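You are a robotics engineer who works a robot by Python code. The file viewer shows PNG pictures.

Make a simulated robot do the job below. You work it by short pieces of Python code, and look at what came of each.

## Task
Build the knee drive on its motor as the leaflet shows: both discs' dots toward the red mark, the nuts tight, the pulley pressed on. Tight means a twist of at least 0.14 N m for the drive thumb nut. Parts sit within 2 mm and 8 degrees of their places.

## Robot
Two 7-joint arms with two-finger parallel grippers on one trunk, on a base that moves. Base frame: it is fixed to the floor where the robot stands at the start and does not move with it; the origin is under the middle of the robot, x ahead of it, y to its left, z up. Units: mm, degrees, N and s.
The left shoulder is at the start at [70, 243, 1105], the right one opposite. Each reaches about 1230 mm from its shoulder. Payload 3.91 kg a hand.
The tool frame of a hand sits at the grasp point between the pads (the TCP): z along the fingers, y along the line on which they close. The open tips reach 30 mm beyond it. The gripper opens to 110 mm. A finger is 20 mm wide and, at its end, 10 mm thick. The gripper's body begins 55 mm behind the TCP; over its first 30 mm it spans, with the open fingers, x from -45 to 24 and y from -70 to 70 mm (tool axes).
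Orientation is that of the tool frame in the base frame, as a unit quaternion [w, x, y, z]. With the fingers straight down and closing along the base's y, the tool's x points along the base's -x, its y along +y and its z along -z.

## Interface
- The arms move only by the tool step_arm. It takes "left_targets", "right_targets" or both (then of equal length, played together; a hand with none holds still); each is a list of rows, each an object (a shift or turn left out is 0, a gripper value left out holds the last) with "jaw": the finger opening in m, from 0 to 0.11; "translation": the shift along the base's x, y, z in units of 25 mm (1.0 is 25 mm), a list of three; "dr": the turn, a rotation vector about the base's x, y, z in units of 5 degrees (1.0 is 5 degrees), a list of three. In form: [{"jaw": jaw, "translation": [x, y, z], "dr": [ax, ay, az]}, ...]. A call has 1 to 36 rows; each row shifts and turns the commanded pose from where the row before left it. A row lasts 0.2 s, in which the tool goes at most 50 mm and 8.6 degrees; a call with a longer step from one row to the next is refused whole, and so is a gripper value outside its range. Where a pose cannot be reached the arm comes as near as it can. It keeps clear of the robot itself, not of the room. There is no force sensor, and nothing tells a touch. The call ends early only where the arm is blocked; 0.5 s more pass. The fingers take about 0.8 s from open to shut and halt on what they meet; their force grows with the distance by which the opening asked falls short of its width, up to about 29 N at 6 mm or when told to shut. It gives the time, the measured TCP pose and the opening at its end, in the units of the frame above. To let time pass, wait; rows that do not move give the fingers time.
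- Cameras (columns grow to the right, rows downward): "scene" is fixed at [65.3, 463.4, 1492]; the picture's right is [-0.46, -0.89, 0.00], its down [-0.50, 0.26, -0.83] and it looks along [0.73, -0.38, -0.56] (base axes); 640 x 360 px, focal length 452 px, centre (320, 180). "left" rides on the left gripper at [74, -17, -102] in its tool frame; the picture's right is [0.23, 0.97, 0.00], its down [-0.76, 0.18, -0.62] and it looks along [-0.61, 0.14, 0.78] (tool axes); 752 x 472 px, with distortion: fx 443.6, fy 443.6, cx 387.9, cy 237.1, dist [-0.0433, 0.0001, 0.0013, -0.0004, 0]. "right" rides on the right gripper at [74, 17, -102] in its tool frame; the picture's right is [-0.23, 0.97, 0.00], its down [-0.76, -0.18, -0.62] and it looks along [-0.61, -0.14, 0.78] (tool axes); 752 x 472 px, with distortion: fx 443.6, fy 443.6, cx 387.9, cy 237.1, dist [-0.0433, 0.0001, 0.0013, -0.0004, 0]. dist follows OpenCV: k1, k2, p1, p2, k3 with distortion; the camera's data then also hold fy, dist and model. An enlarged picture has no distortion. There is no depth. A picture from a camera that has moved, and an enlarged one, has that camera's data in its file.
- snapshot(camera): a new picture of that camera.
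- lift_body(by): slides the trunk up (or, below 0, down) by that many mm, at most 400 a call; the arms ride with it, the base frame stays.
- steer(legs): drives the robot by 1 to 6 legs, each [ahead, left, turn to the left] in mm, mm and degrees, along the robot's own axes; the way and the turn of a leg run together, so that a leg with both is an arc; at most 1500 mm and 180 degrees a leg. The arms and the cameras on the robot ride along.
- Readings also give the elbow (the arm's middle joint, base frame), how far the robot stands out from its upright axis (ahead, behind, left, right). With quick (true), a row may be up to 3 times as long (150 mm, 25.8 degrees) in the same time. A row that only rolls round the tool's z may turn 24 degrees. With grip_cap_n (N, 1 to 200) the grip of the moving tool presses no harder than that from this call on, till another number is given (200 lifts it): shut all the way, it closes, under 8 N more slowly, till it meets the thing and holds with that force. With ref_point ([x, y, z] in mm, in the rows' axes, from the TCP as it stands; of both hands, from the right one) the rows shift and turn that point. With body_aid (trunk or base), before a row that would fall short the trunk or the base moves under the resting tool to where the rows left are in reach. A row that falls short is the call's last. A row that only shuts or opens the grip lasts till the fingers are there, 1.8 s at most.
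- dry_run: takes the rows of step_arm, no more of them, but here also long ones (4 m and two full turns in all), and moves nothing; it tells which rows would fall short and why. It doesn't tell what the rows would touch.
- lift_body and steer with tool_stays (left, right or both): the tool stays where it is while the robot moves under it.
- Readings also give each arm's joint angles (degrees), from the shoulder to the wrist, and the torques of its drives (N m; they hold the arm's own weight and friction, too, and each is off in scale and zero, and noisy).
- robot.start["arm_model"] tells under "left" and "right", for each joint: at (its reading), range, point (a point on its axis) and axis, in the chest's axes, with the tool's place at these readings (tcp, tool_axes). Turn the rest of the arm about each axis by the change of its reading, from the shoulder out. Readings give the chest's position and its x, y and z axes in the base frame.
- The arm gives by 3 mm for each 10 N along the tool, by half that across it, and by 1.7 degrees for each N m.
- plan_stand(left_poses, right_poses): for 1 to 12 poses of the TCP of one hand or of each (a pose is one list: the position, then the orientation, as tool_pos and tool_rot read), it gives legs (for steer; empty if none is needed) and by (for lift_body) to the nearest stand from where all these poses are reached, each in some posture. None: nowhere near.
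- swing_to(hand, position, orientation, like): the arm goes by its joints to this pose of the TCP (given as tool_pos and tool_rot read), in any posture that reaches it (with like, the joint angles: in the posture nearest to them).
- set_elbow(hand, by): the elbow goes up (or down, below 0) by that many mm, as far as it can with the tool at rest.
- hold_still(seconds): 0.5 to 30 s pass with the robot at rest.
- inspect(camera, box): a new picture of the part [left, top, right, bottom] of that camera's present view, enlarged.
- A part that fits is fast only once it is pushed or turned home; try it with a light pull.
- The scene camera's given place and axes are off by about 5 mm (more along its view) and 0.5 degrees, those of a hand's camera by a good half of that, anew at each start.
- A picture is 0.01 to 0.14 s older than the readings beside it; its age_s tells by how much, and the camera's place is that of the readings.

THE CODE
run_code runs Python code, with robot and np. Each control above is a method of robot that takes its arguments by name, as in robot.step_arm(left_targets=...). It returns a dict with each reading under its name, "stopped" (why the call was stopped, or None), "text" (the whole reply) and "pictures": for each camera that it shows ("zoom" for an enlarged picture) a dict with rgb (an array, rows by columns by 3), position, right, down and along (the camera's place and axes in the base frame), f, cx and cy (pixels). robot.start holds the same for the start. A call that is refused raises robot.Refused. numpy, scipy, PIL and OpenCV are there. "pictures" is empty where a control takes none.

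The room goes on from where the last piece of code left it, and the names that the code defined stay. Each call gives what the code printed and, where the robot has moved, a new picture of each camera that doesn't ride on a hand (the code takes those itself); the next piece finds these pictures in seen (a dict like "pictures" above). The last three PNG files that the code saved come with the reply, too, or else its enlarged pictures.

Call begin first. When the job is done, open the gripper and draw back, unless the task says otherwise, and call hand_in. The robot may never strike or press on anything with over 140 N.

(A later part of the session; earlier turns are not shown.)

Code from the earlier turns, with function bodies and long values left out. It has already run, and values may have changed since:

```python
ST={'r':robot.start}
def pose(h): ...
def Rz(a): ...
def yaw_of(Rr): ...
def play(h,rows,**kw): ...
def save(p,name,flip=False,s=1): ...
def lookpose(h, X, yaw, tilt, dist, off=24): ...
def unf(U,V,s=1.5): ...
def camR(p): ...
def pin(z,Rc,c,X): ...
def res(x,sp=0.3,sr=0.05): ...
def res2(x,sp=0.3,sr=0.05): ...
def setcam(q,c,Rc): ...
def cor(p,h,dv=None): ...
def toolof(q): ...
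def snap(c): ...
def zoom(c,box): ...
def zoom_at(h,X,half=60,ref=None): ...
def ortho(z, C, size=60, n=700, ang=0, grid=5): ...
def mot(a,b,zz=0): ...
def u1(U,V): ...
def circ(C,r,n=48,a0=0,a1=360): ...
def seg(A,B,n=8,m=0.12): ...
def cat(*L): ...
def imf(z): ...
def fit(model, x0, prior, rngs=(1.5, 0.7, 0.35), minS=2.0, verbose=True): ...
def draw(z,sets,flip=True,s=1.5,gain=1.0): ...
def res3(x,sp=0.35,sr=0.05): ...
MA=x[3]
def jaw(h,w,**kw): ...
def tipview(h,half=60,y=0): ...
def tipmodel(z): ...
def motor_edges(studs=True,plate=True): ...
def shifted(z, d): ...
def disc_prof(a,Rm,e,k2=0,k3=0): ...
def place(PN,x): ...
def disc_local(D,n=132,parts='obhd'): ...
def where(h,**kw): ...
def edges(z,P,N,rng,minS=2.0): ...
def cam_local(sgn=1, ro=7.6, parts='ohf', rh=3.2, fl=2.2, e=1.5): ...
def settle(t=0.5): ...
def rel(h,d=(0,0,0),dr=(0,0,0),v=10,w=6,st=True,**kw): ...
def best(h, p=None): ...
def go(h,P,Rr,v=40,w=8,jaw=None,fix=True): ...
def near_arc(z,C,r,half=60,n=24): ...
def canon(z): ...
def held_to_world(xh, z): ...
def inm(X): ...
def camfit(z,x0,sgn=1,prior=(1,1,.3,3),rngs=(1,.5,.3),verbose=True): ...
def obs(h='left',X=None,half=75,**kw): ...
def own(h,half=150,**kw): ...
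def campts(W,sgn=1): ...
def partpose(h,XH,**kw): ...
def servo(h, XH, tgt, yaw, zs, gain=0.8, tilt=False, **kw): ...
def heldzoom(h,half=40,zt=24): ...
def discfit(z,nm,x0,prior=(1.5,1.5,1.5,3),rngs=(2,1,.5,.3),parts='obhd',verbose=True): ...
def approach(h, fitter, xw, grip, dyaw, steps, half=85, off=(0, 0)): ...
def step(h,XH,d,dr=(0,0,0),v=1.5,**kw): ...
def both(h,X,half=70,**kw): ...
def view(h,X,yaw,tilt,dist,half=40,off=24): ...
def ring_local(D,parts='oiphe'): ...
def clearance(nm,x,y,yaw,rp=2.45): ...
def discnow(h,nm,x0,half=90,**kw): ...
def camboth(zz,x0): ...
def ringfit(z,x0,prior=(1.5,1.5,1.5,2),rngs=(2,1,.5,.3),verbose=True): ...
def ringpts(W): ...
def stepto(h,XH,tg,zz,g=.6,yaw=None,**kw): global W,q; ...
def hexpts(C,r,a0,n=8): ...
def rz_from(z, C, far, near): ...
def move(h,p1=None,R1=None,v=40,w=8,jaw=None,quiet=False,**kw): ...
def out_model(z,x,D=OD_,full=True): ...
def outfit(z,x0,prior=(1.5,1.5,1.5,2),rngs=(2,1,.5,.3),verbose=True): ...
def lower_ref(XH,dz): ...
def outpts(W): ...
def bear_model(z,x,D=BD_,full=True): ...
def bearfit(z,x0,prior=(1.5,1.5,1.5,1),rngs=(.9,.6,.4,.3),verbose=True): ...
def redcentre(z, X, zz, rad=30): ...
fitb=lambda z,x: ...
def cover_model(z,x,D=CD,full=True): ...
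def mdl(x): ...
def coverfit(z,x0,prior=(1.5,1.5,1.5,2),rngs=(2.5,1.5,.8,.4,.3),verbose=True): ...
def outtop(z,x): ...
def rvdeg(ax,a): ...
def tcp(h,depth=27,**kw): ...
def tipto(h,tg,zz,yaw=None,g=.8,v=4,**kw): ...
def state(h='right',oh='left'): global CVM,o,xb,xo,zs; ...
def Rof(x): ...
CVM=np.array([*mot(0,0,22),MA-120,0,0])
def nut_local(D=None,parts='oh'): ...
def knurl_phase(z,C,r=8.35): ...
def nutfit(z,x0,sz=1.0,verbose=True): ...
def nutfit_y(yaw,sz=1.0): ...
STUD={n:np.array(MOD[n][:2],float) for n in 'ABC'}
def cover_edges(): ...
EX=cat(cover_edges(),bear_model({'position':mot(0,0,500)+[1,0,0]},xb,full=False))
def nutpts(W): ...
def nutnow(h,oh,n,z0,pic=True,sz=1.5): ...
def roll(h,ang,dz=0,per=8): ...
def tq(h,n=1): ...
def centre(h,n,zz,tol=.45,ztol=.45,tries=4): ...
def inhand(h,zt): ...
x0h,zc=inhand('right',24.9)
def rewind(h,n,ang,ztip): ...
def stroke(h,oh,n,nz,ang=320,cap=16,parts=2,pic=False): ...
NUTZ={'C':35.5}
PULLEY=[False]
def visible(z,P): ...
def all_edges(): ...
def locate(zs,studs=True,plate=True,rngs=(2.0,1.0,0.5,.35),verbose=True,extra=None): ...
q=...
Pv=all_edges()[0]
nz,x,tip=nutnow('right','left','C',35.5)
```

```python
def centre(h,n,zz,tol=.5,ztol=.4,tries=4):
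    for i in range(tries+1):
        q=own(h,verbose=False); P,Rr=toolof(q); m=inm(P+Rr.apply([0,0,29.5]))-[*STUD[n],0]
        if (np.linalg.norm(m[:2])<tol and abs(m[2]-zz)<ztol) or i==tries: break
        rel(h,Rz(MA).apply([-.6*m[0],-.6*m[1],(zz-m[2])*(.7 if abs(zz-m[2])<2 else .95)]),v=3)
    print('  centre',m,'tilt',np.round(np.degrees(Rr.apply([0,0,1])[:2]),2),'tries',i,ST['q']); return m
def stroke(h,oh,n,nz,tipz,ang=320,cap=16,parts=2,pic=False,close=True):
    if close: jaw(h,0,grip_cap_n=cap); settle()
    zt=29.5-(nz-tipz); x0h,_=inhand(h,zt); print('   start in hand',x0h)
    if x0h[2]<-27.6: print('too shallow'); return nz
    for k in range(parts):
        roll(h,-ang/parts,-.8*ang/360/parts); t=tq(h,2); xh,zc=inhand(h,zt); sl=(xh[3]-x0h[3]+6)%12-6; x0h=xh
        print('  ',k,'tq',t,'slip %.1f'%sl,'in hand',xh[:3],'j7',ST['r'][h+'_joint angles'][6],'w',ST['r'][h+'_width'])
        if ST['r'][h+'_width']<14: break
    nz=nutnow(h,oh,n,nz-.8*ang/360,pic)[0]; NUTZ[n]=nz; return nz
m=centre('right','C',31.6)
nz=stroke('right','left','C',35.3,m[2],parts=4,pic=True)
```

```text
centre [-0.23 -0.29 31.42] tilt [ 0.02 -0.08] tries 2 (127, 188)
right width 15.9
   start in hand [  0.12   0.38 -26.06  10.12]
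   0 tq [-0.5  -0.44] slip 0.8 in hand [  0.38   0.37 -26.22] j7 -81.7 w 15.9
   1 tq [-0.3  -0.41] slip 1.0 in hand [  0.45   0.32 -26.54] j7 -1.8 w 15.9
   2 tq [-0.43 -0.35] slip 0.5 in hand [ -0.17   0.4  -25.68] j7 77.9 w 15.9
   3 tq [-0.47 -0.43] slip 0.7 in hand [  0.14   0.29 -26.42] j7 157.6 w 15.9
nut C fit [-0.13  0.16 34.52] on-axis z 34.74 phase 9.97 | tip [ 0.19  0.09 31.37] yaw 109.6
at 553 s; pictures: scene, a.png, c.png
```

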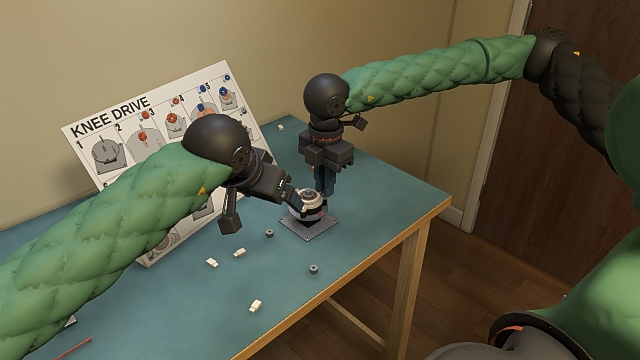

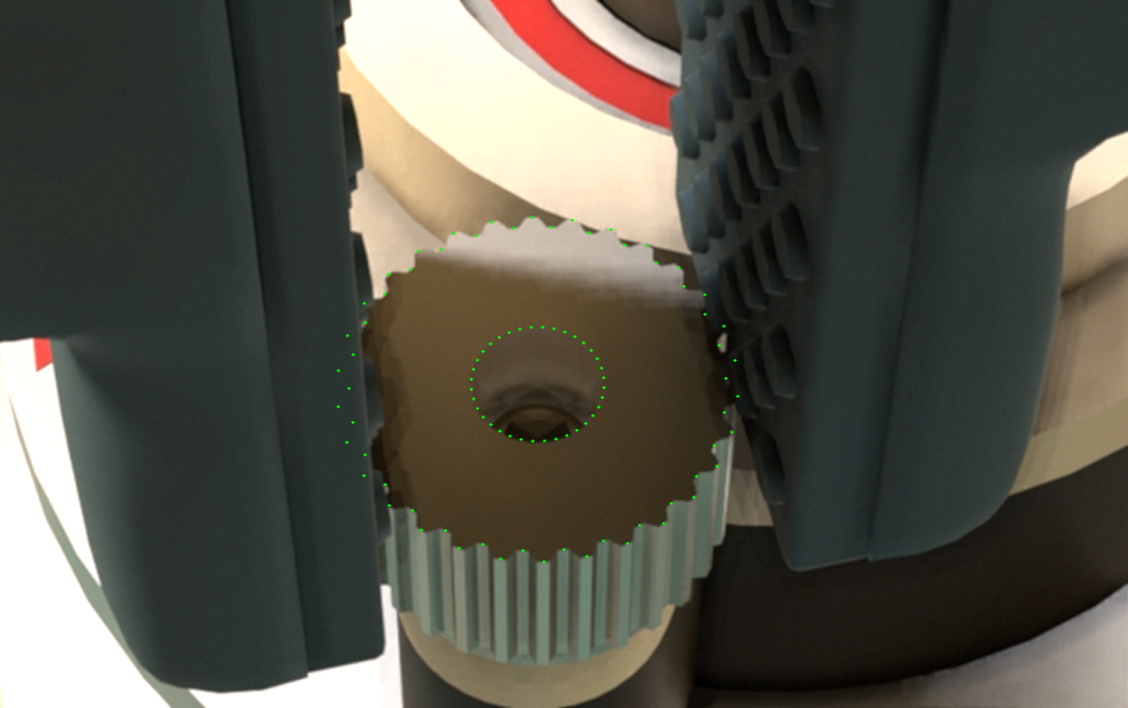

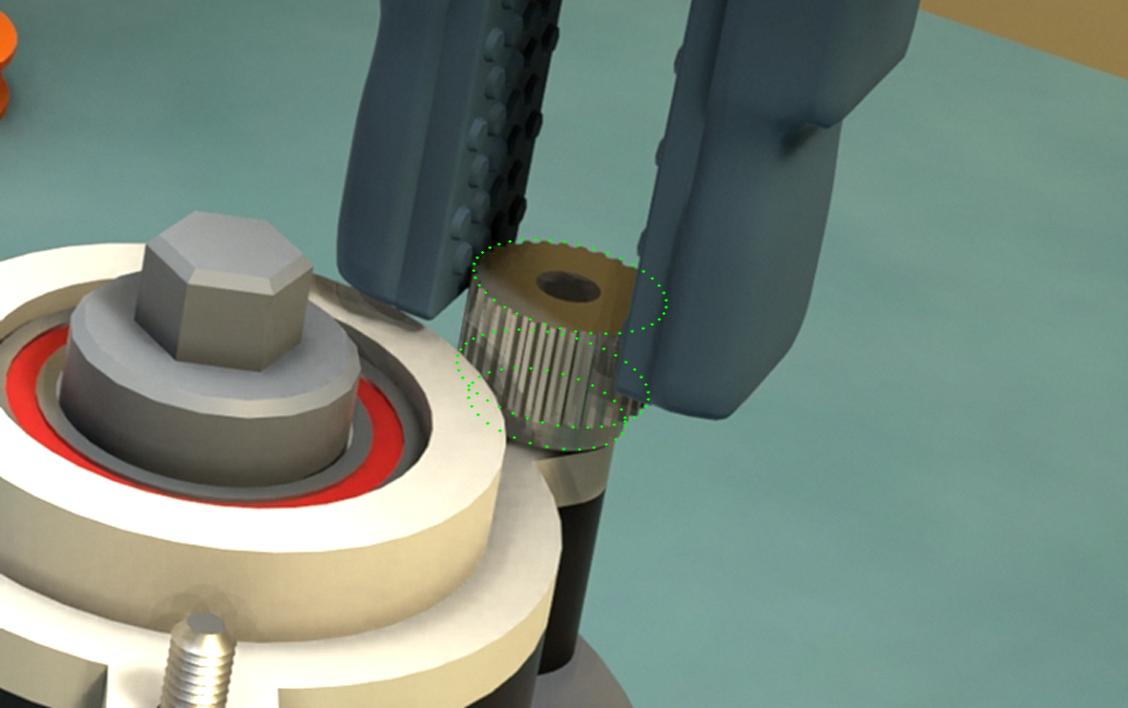

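```python
def rewind(h,n,ang,ztip):
    jaw(h,22.5); rel(h,(0,0,7),v=4,st=False); roll(h,ang); settle()
    centre(h,n,ztip+3,tol=.6,ztol=1,tries=2); return centre(h,n,ztip)
def creep(h,n,steps,ang=30,dz=None,nt=3,stop=True):
    zt=26.3; x0h,_=inhand(h,zt); print('   start in hand',x0h); out=[]
    for k in range(steps):
        roll(h,-ang,-.8*ang/360 if dz is None else dz); t=tq(h,nt); xh,zc=inhand(h,zt); sl=(xh[3]-x0h[3]+6)%12-6; x0h=xh
        print('  ',k,'tq %.2f'%t.mean(),t,'slip %.1f'%sl,'in hand',xh[:3],'j7',ST['r'][h+'_joint angles'][6],'w',ST['r'][h+'_width']); out.append(sl)
        if ST['r'][h+'_width']<14 or (stop and abs(sl)>2.8): break
    return out
m=rewind('right','C',320,31.2)
jaw('right',0,grip_cap_n=16); settle()
creep('right','C',10)
nz=nutnow('right','left','C',34.1)[0]
```

```text
right width 22.7
  centre [-0.34 -0.04 33.93] tilt [ 0.17 -0.21] tries 2 (135, 203)
  centre [-0.36 -0.34 30.89] tilt [ 0.12 -0.2 ] tries 2 (122, 188)
right width 15.7
   start in hand [  0.14   0.35 -26.13   3.62]
   0 tq -0.36 [-0.34 -0.33 -0.42] slip -0.9 in hand [  0.11   0.34 -26.18] j7 -131.6 w 15.7
   1 tq -0.43 [-0.4  -0.45 -0.44] slip -1.4 in hand [ -1.05   0.33 -26.91] j7 -101.7 w 15.6
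   2 tq -0.42 [-0.51 -0.36 -0.38] slip -0.1 in hand [ -0.88   0.3  -27.07] j7 -71.7 w 15.6
   3 tq -0.45 [-0.49 -0.43 -0.44] slip 0.1 in hand [ -0.67   0.29 -27.18] j7 -42.1 w 15.6
   4 tq -0.39 [-0.41 -0.4  -0.37] slip 0.1 in hand [ -0.6    0.28 -27.07] j7 -12.0 w 15.6
   5 tq -0.41 [-0.43 -0.37 -0.43] slip 0.0 in hand [ -0.27   0.3  -27.09] j7 18.3 w 15.6
   6 tq -0.41 [-0.38 -0.42 -0.42] slip -0.0 in hand [ -0.06   0.32 -27.07] j7 47.9 w 15.6
   7 tq -0.34 [-0.31 -0.35 -0.35] slip 0.5 in hand [ -0.29   0.33 -26.47] j7 77.8 w 15.6
   8 tq -0.43 [-0.52 -0.33 -0.44] slip 0.3 in hand [ -0.3    0.33 -26.55] j7 107.6 w 15.6
   9 tq -0.39 [-0.35 -0.48 -0.34] slip 1.4 in hand [ -0.16   0.29 -26.94] j7 137.3 w 15.7
nut C fit [-0.26  0.15 33.95] on-axis z 34.27 phase 8.52 | tip [-0.05  0.43 31.35] yaw 129.8
at 596 s; pictures: scene, a.png, c.png
```

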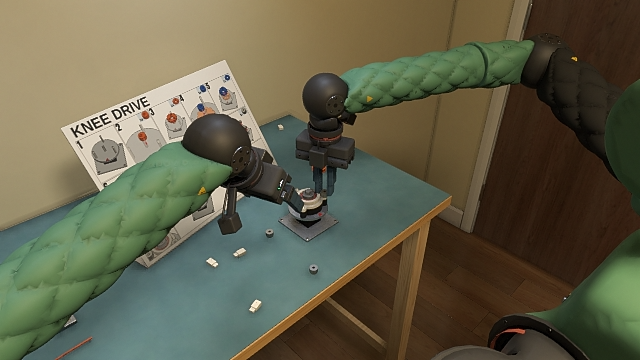

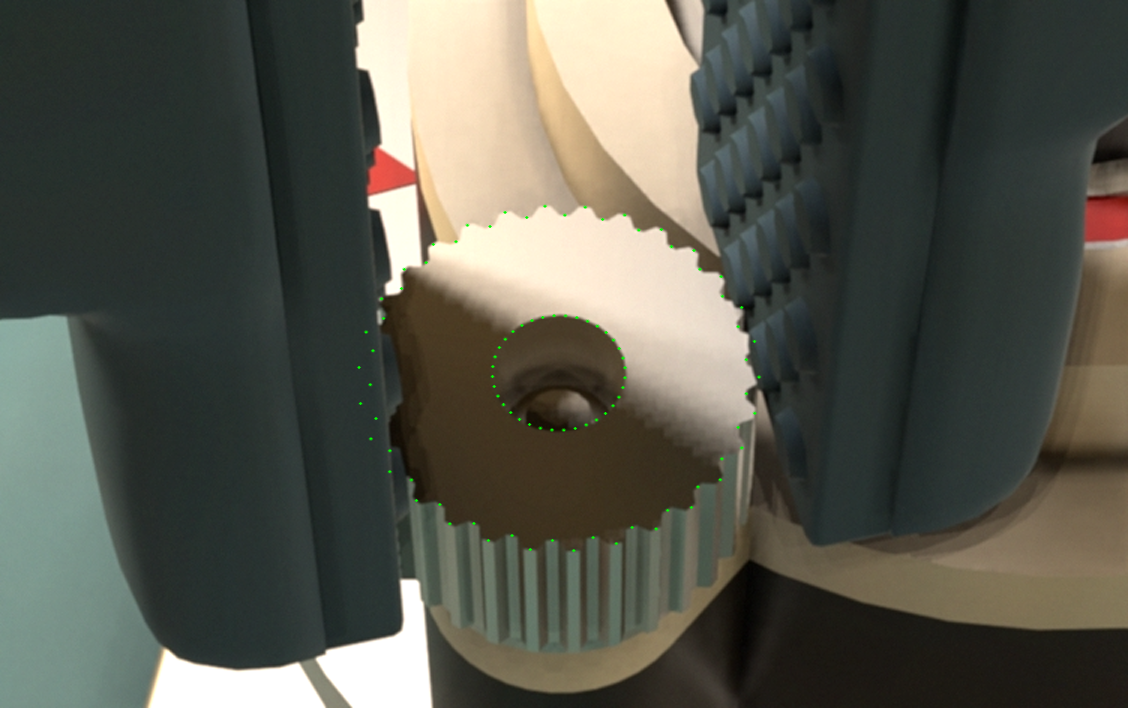

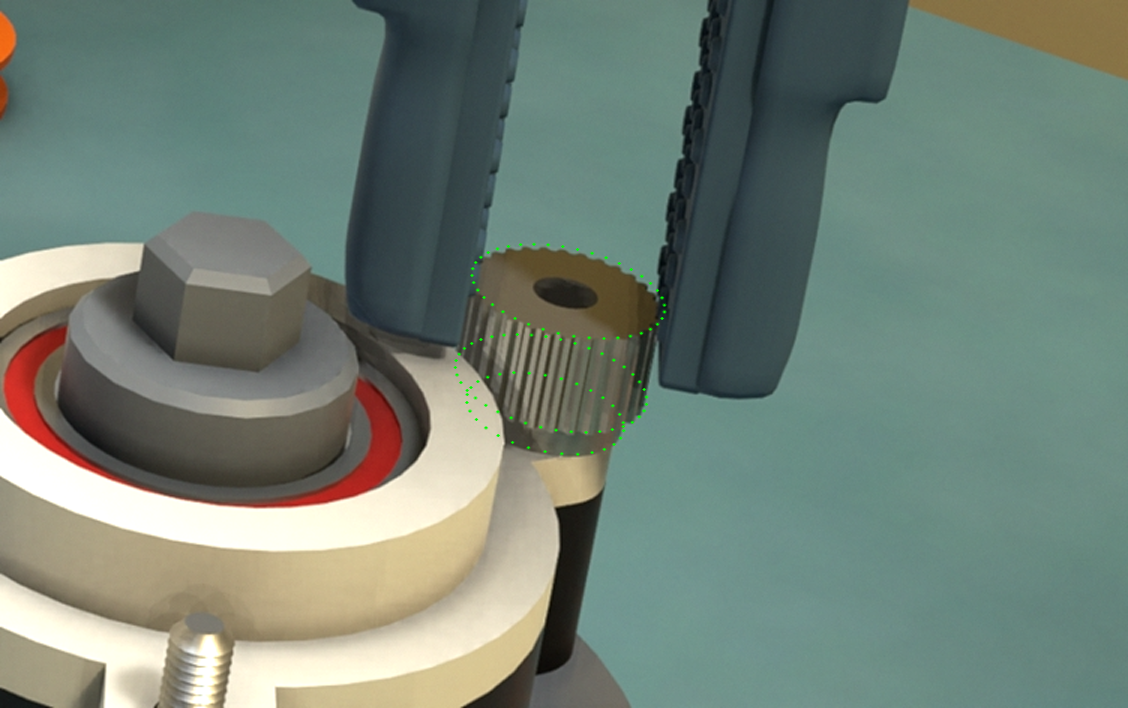

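```python
NUTZ['C']=34
m=rewind('right','C',300,30.9)
jaw('right',0,grip_cap_n=22); print(tq('right',8).mean())
creep('right','C',10,ang=15,dz=0,nt=5)
```

```text
right width 22.6
  centre [ 0.66  0.86 34.23] tilt [0.07 0.07] tries 2 (154, 226)
  centre [-0.38 -0.32 31.15] tilt [0.07 0.1 ] tries 2 (138, 206)
right width 15.6
-0.4475
   start in hand [  0.27   0.3  -26.15   4.21]
   0 tq -0.33 [-0.28 -0.33 -0.31 -0.37 -0.35] slip -2.4 in hand [  0.5    0.36 -26.3 ] j7 -146.3 w 15.5
   1 tq -0.37 [-0.32 -0.38 -0.33 -0.38 -0.44] slip 1.9 in hand [  0.62   0.36 -26.42] j7 -131.4 w 15.5
   2 tq -0.36 [-0.4  -0.37 -0.36 -0.35 -0.31] slip 2.0 in hand [  0.28   0.32 -26.34] j7 -116.5 w 15.5
   3 tq -0.33 [-0.25 -0.29 -0.38 -0.38 -0.37] slip 2.1 in hand [  0.59   0.3  -26.42] j7 -101.5 w 16.0
   4 tq -0.43 [-0.5  -0.43 -0.44 -0.41 -0.39] slip 3.0 in hand [ -0.15   0.33 -26.33] j7 -86.4 w 15.7
at 632 s; pictures: scene, 1602_zoom.png, 1610_zoom.png, 1618_zoom.png
```

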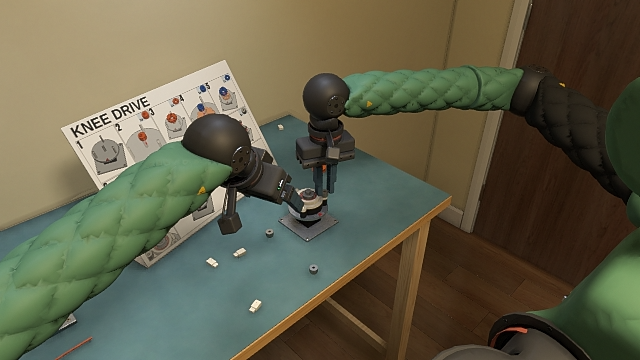

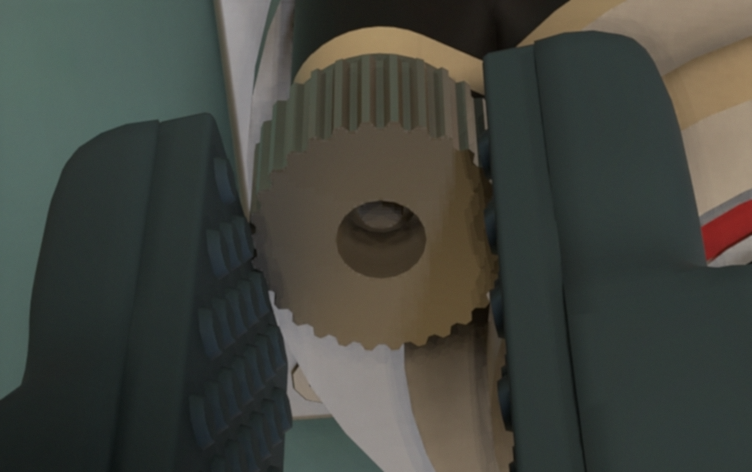

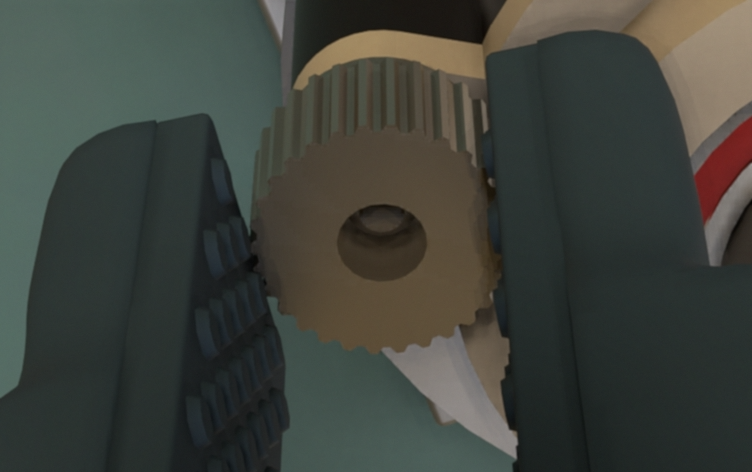

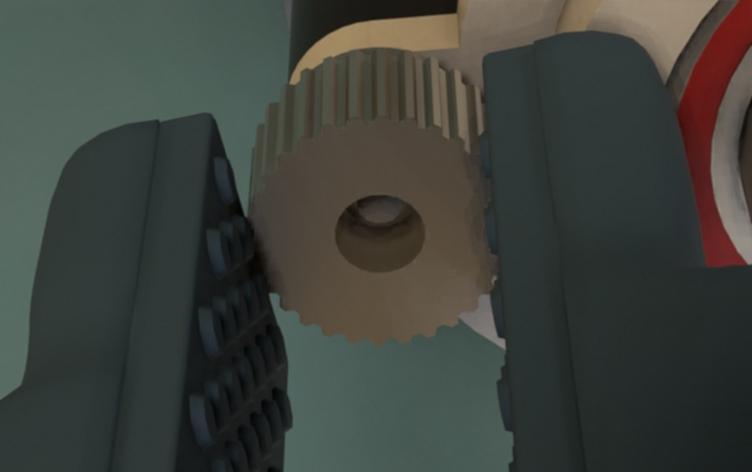

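```python
def probe(h,steps,ang,look=True,per=8):
    T=[];T2=[];S=[]
    if look: x0h,_=inhand(h,26.3)
    for k in range(steps):
        r=roll(h,-ang,0,per); T.append(r[h+'_joint torques'][6]); T2.append(tq(h,1)[0])
        if look:
            xh,zc=inhand(h,26.3); S.append(round(float((xh[3]-x0h[3]+2)%12-2),1)); x0h=xh
    print('imm %.3f'%np.mean(T),np.array(T),'later %.3f'%np.mean(T2)); 
    if look: print('slip',S,'in hand',xh[:3],'w',ST['r'][h+'_width'],'j7',ST['r'][h+'_joint angles'][6])
    return T
jaw('right',0,grip_cap_n=200); settle()
probe('right',12,6)
jaw('right',22.5); rel('right',(0,0,7),v=4)
probe('right',12,6,look=False)
nz=nutnow('right','left','C',34.1)[0]
```

```text
right width 15.2
imm -0.314 [-0.38 -0.2  -0.3  -0.37 -0.37 -0.22 -0.3  -0.32 -0.42 -0.37 -0.31 -0.21] later -0.304
slip [2.1, 0.4, 0.5, 0.6, 0.3, 0.1, 0.1, 0.4, 0.1, 0.4, 0.7, 0.6] in hand [  0.05   0.25 -26.76] w 15.3 j7 -14.6
right width 22.0
imm -0.440 [-0.45 -0.47 -0.4  -0.55 -0.47 -0.4  -0.42 -0.37 -0.45 -0.49 -0.39 -0.42] later -0.452
nut C fit [-0.2   0.32 34.15] on-axis z 34.48 phase 7.15 | tip [-0.11  0.23 38.  ] yaw -149.0
at 661 s; pictures: scene, a.png, c.png
```

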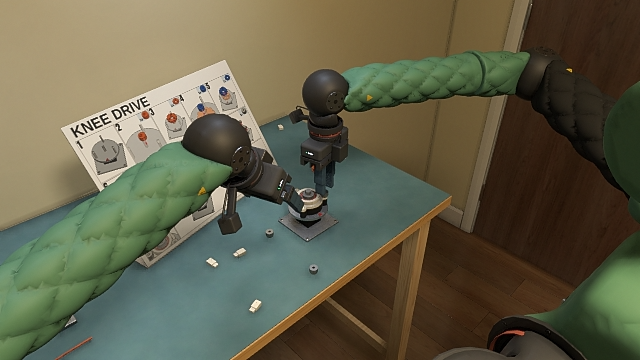

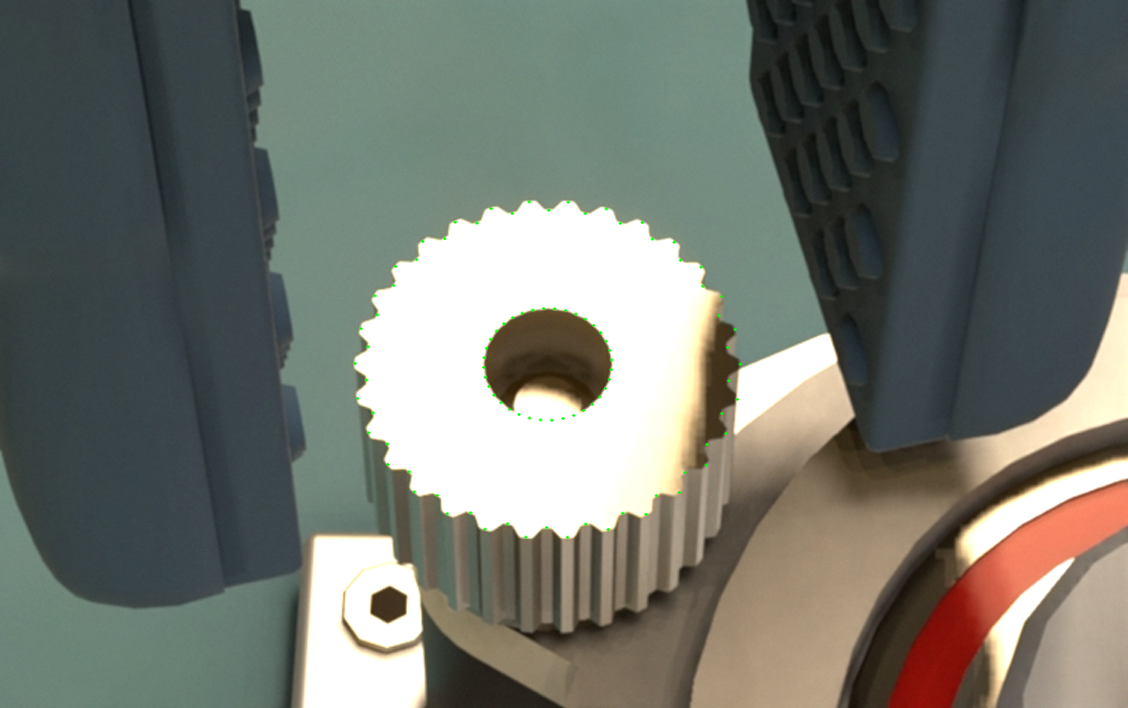

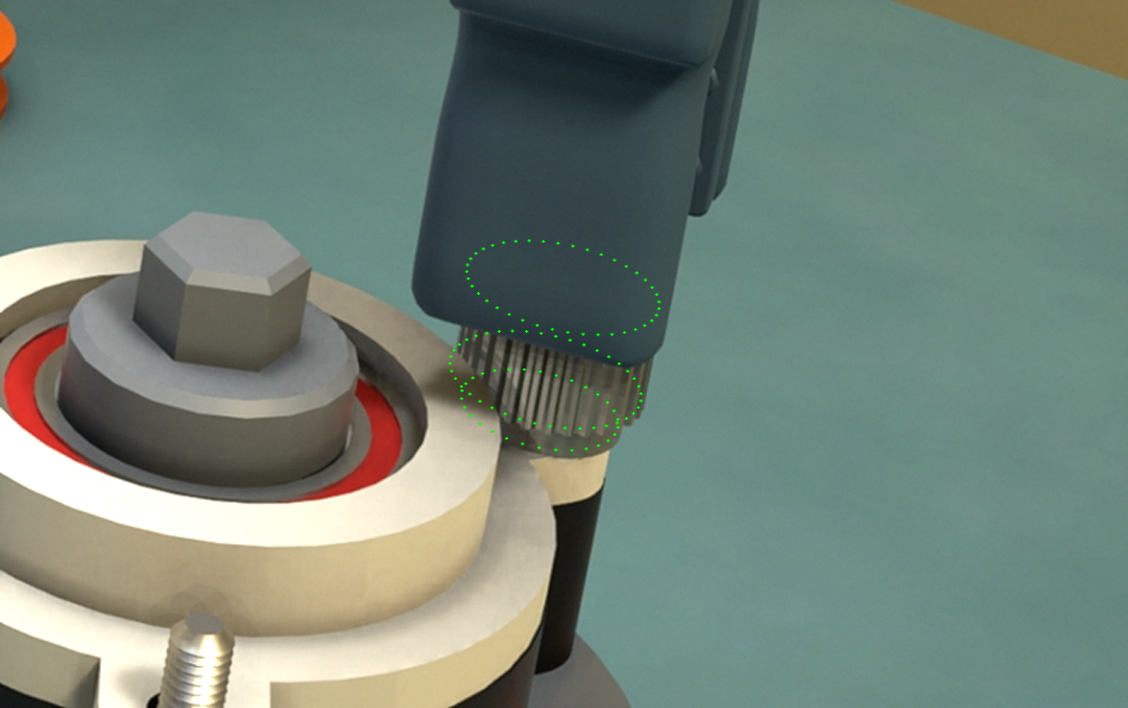

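```python
roll('right',210); settle()
centre('right','C',34,tol=.6,ztol=1,tries=2); centre('right','C',31.0)
jaw('right',0,grip_cap_n=200); print(tq('right',6).mean())
probe('right',10,7)
probe('right',10,7)
nz=nutnow('right','left','C',34.1)[0]
```

```text
locate [-0.41 -1.29  0.5  -0.09 -0.17  0.39] 116 230
   locate [-0.2  -1.33  1.13 -0.07 -0.13  0.41] 115 214
   locate [-1.54 -1.88  0.88 -0.06 -0.11  0.37] 112 218
  centre [-0.11 -0.13 34.05] tilt [0.18 0.32] tries 2 (112, 218)
   locate [-1.54 -1.88  0.87 -0.06 -0.11  0.37] 112 218
   locate [-1.01 -1.53  0.14 -0.08 -0.14  0.44] 108 206
   locate [-1.15 -0.4   0.71 -0.07 -0.1   0.41] 114 223
  centre [ 0.31  0.38 30.81] tilt [0.23 0.36] tries 2 (114, 223)
right width 15.7
-0.3383333333333333
imm -0.473 [-0.51 -0.63 -0.53 -0.31 -0.3  -0.47 -0.51 -0.57 -0.44 -0.46] later -0.413
slip [6.4, 7.4, 6.8, 7.1, 6.8, 7.3, 7.3, 7.6, 6.6, 6.6] in hand [ -0.01   0.43 -27.08] w 15.4 j7 -82.8
imm -0.482 [-0.42 -0.55 -0.44 -0.4  -0.39 -0.44 -0.46 -0.59 -0.58 -0.55] later -0.411
slip [7.0, 6.9, 7.7, 7.0, 6.6, 7.2, 6.8, 7.7, 7.2, 6.6] in hand [ -0.32   0.4  -27.55] w 15.4 j7 -12.6
nut C fit [-0.38  0.27 33.71] on-axis z 33.48 phase 7.63 | tip [-0.81 -0.05 31.71] yaw -78.9
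at 697 s; pictures: scene, a.png, c.png
```

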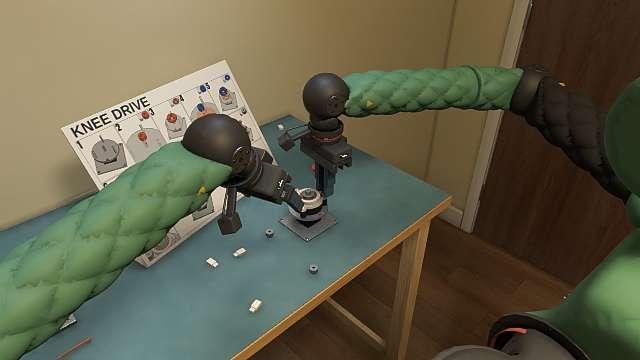

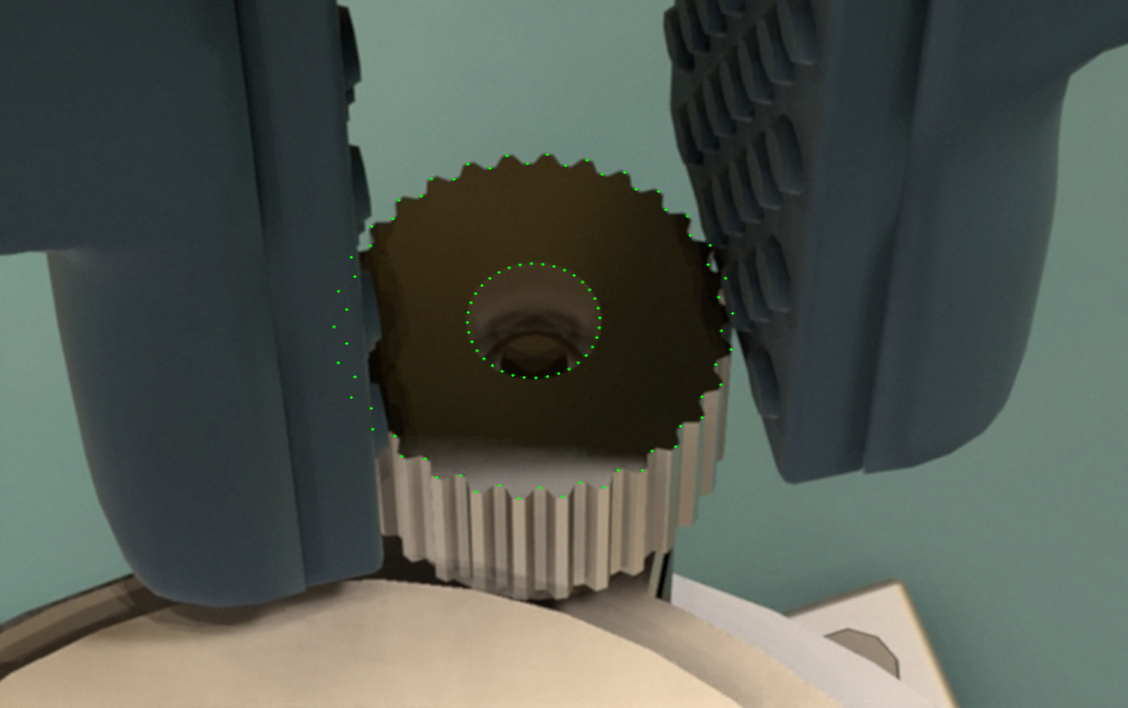

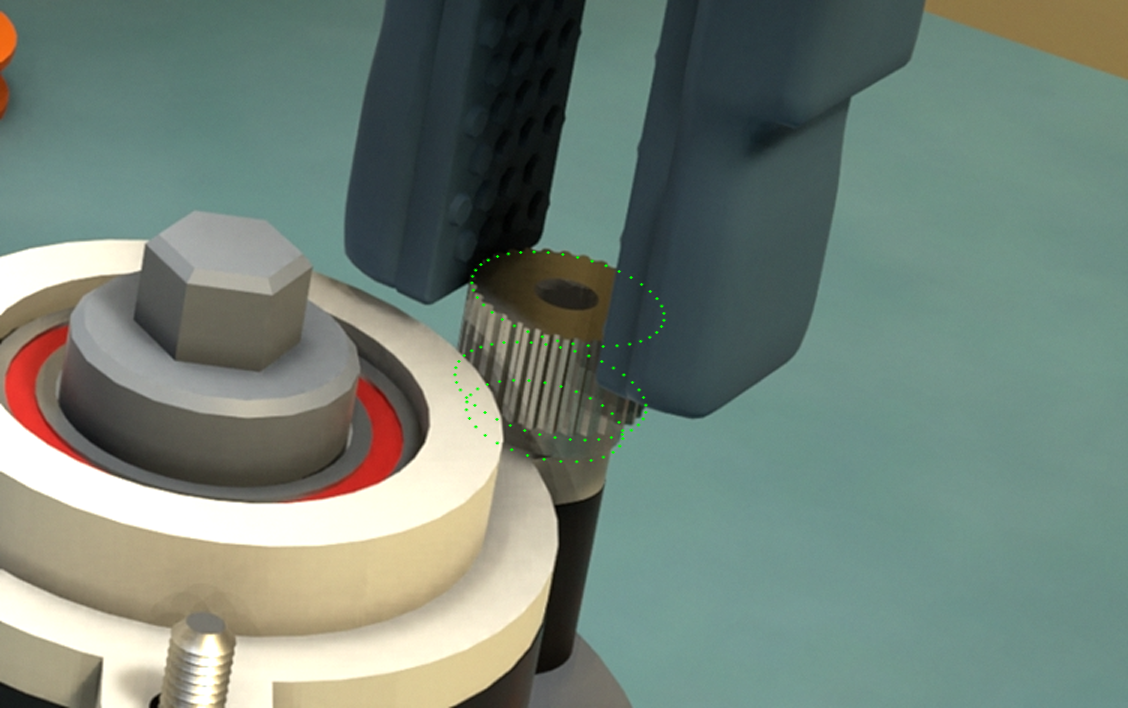

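```python
USECOVER=[True]
def all_edges():
    L=[motor_edges()]
    if USECOVER[0]: L+=[cover_edges()]
    for s in [(1,1),(1,-1),(-1,-1),(-1,1)]: L.append(circ(mot(42*s[0],42*s[1],-38.3),3.35,14))
    return cat(*L)
jaw('right',24); rel('right',(0,0,30),v=8); roll('right',-12); settle()
def recover(h,oh):
    global CVM
    USECOVER[0]=False
    zs=both(h,mot(0,0,30),110); o=obs(oh,X=mot(0,0,20),half=65); USECOVER[0]=True
    vs=[visible(z,cover_model(z,CVM)[0]) for z in [zs[1],o]]
    CVM,_=fit(lambda x:[(z,*[a[v] for a in cover_model(z,x)]) for z,v in zip([zs[1],o],vs)],CVM,[1,1,1,2,3,3],(1.2,.8,.4,.3),minS=.8)
    print('cover',inm(CVM),CVM[3]-MA,CVM[4:]); save(draw(zs[1],[cover_model(zs[1],CVM)[0]]),'a.png'); save(draw(o,[cover_model(o,CVM)[0]],gain=1.3),'c.png')
recover('right','left')
```

```text
right width 24.1
   locate [-0.72 -0.68  0.06 -0.04  0.06 -0.02] 166 200
   locate [ 0.54  0.85 -0.88  0.04  0.05  0.09] 106 130
fit [ 766.99  131.65  916.62 -103.4     0.29   -0.17] inl 311/336/473 med 0.033
cover [ 0.38 -0.29 22.04] -120.17504666067028 [ 0.29 -0.17]
at 700 s; pictures: scene, a.png, c.png
```

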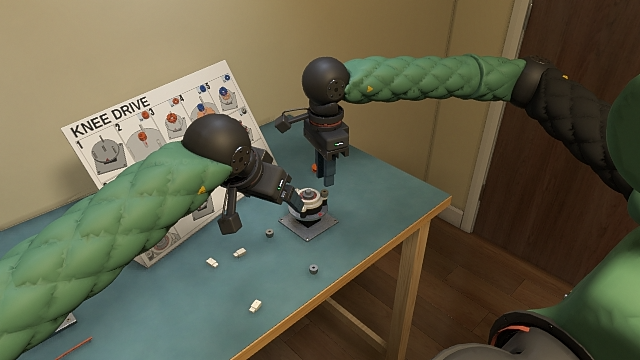

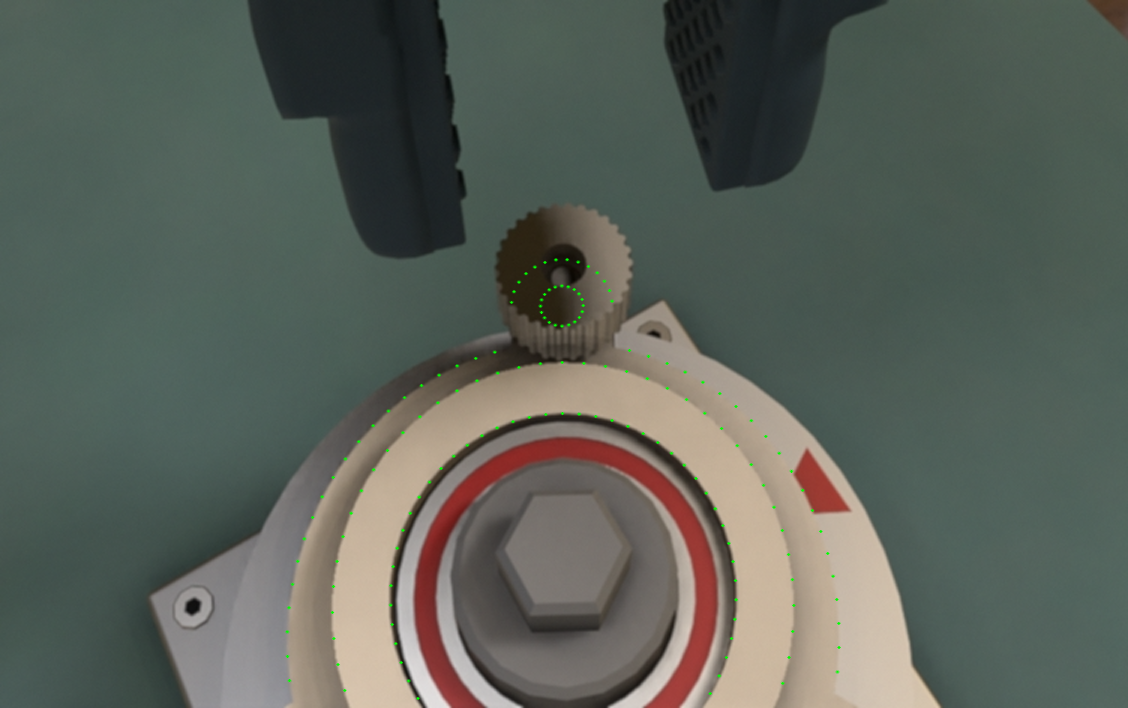

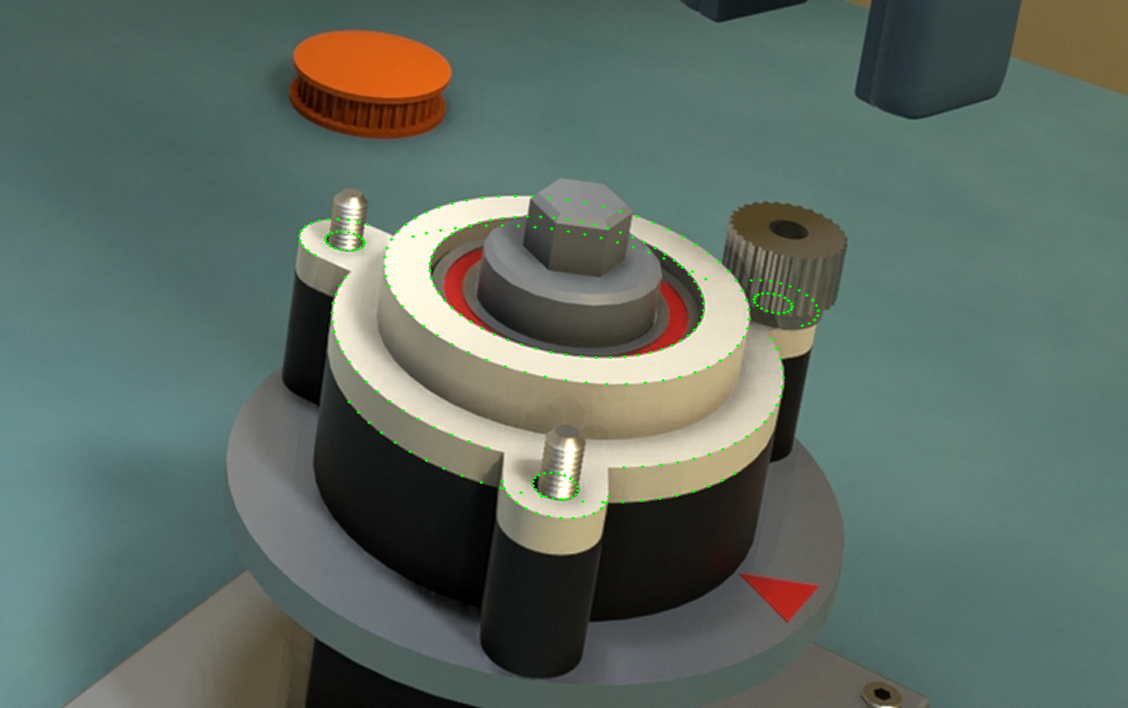

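```python
def centre(h,n,zz,tol=.5,ztol=.4,tries=4,out=0):
    tg=STUD[n]*(1+out/36)
    for i in range(tries+1):
        q=own(h,verbose=False); P,Rr=toolof(q); m=inm(P+Rr.apply([0,0,29.5]))-[*tg,0]
        if (np.linalg.norm(m[:2])<tol and abs(m[2]-zz)<ztol) or i==tries: break
        rel(h,Rz(MA).apply([-.6*m[0],-.6*m[1],(zz-m[2])*(.7 if abs(zz-m[2])<2 else .95)]),v=3)
    print('  centre',m,'tilt',np.round(np.degrees(Rr.apply([0,0,1])[:2]),2),'yaw %.1f'%yaw_of(Rr),'tries',i,ST['q']); return m
def probe(h,steps,ang,look=True,per=8,zt=26.3):
    T=[];T2=[];S=[]
    if look: x0h,_=inhand(h,zt)
    for k in range(steps):
        r=roll(h,-ang,0,per); T.append(r[h+'_joint torques'][6]); T2.append(tq(h,1)[0])
        if look:
            xh,zc=inhand(h,zt); S.append(round(float((xh[3]-x0h[3]+2)%12-2),1)); x0h=xh
    print('imm %.3f'%np.mean(T),np.array(T),'later %.3f'%np.mean(T2),np.array(T2)); 
    if look: print('slip',S,'in hand',xh[:3],'w',ST['r'][h+'_width'],'j7',ST['r'][h+'_joint angles'][6])
    return S
centre('right','C',38,out=1.5,tol=.7,ztol=1,tries=3); centre('right','C',32,out=1.5,tol=.6,ztol=1,tries=2); centre('right','C',26.6,out=1.5,tol=.6,ztol=.8,tries=2)
nutnow('right','left','C',34,False)
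jaw('right',0,grip_cap_n=200); print(tq('right',6).mean())
probe('right',6,4,zt=22)
nz=nutnow('right','left','C',34)[0]
```

```text
centre [ 0.28 -0.22 37.73] tilt [-0.23 -0.34] yaw -91.4 tries 2 (206, 228)
  centre [-0.11  0.19 32.43] tilt [-0.22 -0.36] yaw -91.4 tries 2 (207, 228)
  centre [ 0.14 -0.09 26.21] tilt [-0.23 -0.34] yaw -91.4 tries 2 (210, 232)
nut C fit [ 0.   -0.16 33.67] on-axis z 33.88 phase 7.18 | tip [-0.61 -1.38 26.2 ] yaw -91.4
right width 15.8
-0.435
imm -0.387 [-0.28 -0.48 -0.49 -0.37 -0.33 -0.37] later -0.377 [-0.45 -0.46 -0.39 -0.38 -0.21 -0.37]
slip [3.7, 3.9, 4.5, 3.9, 3.2, 2.0] in hand [ -1.76   0.23 -21.91] w 15.5 j7 23.2
nut C fit [ 0.09 -0.07 33.84] on-axis z 33.79 phase 4.73 | tip [-1.41 -1.27 26.06] yaw -115.1
at 718 s; pictures: scene, a.png, c.png
```

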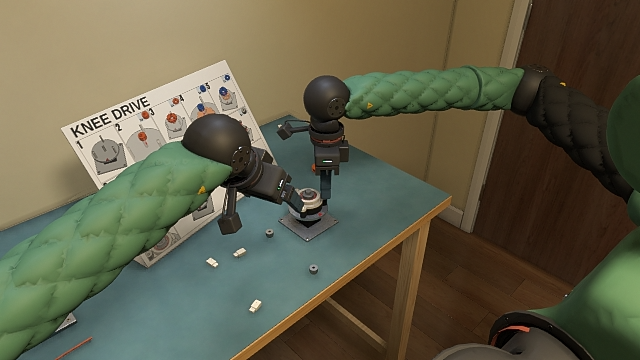

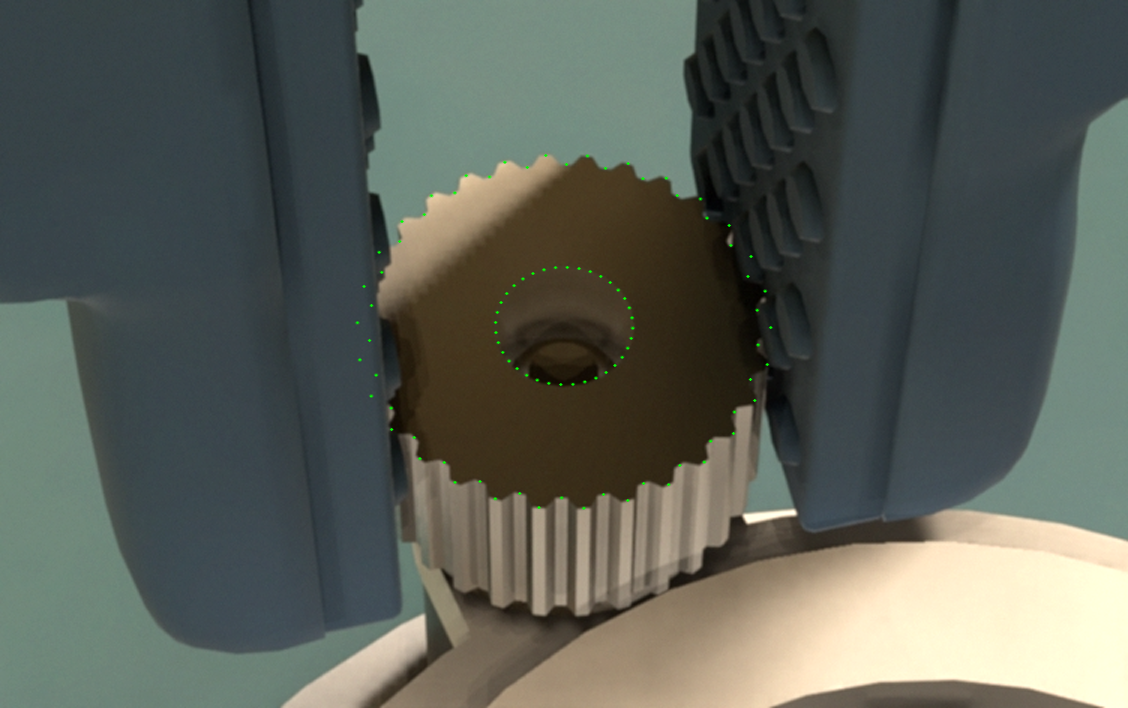

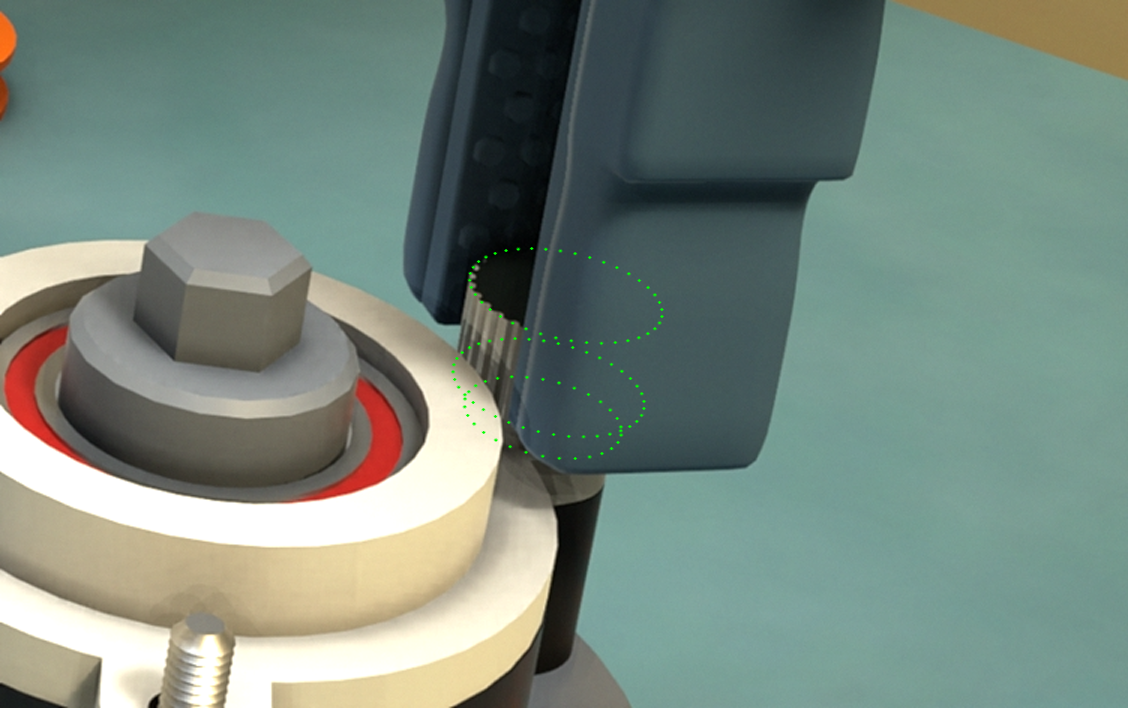

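```python
jaw('right',22.5); roll('right',26); settle()
centre('right','C',26.6,out=1.5,tol=.6,ztol=.8,tries=2)
nutnow('right','left','C',34,False); print('open',tq('right',8).mean())
jaw('right',0,grip_cap_n=200); print('closed',tq('right',6).mean(),ST['r']['right_width'])
x0h,_=inhand('right',22)
for k in range(10):
    r=roll('right',-.6); t0=r['right_joint torques'][6]; j=r['right_joint angles'][6]; t=tq('right',4); xh,_=inhand('right',22)
    print(k,t0,j,t,'%.2f'%t.mean(),'phase in hand %.2f'%((xh[3]-x0h[3]+2)%12-2),ST['r']['right_joint angles'][6],ST['r']['right_width'])
nutnow('right','left','C',34,False)
r=roll('right',-20,0,per=20); print(r['right_joint torques'][6],tq('right',4),r['right_joint angles'][6],r['right_width'])
nz=nutnow('right','left','C',34)[0]
```

```text
right width 22.6
  centre [-0.04 -0.63 26.44] tilt [-0.1  -0.46] yaw -89.5 tries 2 (201, 225)
nut C fit [ 0.   -0.16 33.63] on-axis z 33.86 phase 4.65 | tip [-0.79 -1.92 26.43] yaw -89.5
open -0.43125
right width 15.9
closed -0.36333333333333334 15.9
0 -0.46 -2.2 [-0.34 -0.36 -0.31 -0.32] -0.33 phase in hand 0.30 -2.0 15.9
1 -0.38 -1.8 [-0.29 -0.32 -0.32 -0.39] -0.33 phase in hand 0.56 -1.6 15.9
2 -0.29 -1.2 [-0.22 -0.23 -0.41 -0.36] -0.30 phase in hand 0.96 -1.0 15.9
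3 -0.29 -0.7 [-0.25 -0.41 -0.36 -0.42] -0.36 phase in hand 1.31 -0.5 15.9
4 -0.34 0.2 [-0.22 -0.35 -0.38 -0.34] -0.32 phase in hand 2.00 0.3 15.9
5 -0.38 0.9 [-0.43 -0.33 -0.4  -0.35] -0.38 phase in hand 2.55 1.0 15.9
6 -0.37 1.4 [-0.24 -0.28 -0.29 -0.4 ] -0.30 phase in hand 2.89 1.5 15.9
7 -0.45 2.1 [-0.33 -0.34 -0.4  -0.27] -0.34 phase in hand 3.49 2.2 15.9
8 -0.38 2.7 [-0.37 -0.38 -0.23 -0.46] -0.36 phase in hand 4.03 2.7 15.9
9 -0.37 3.2 [-0.27 -0.35 -0.44 -0.36] -0.35 phase in hand 4.56 3.3 15.9
nut C fit [ 0.05 -0.16 33.7 ] on-axis z 33.86 phase 3.69 | tip [-0.85 -1.63 26.08] yaw -95.2
-0.34 [-0.4  -0.36 -0.24 -0.39] 23.3 15.4
nut C fit [ 0.05 -0.08 33.75] on-axis z 33.77 phase 2.47 | tip [-1.21 -1.06 26.18] yaw -115.1
at 758 s; pictures: scene, a.png, c.png
```

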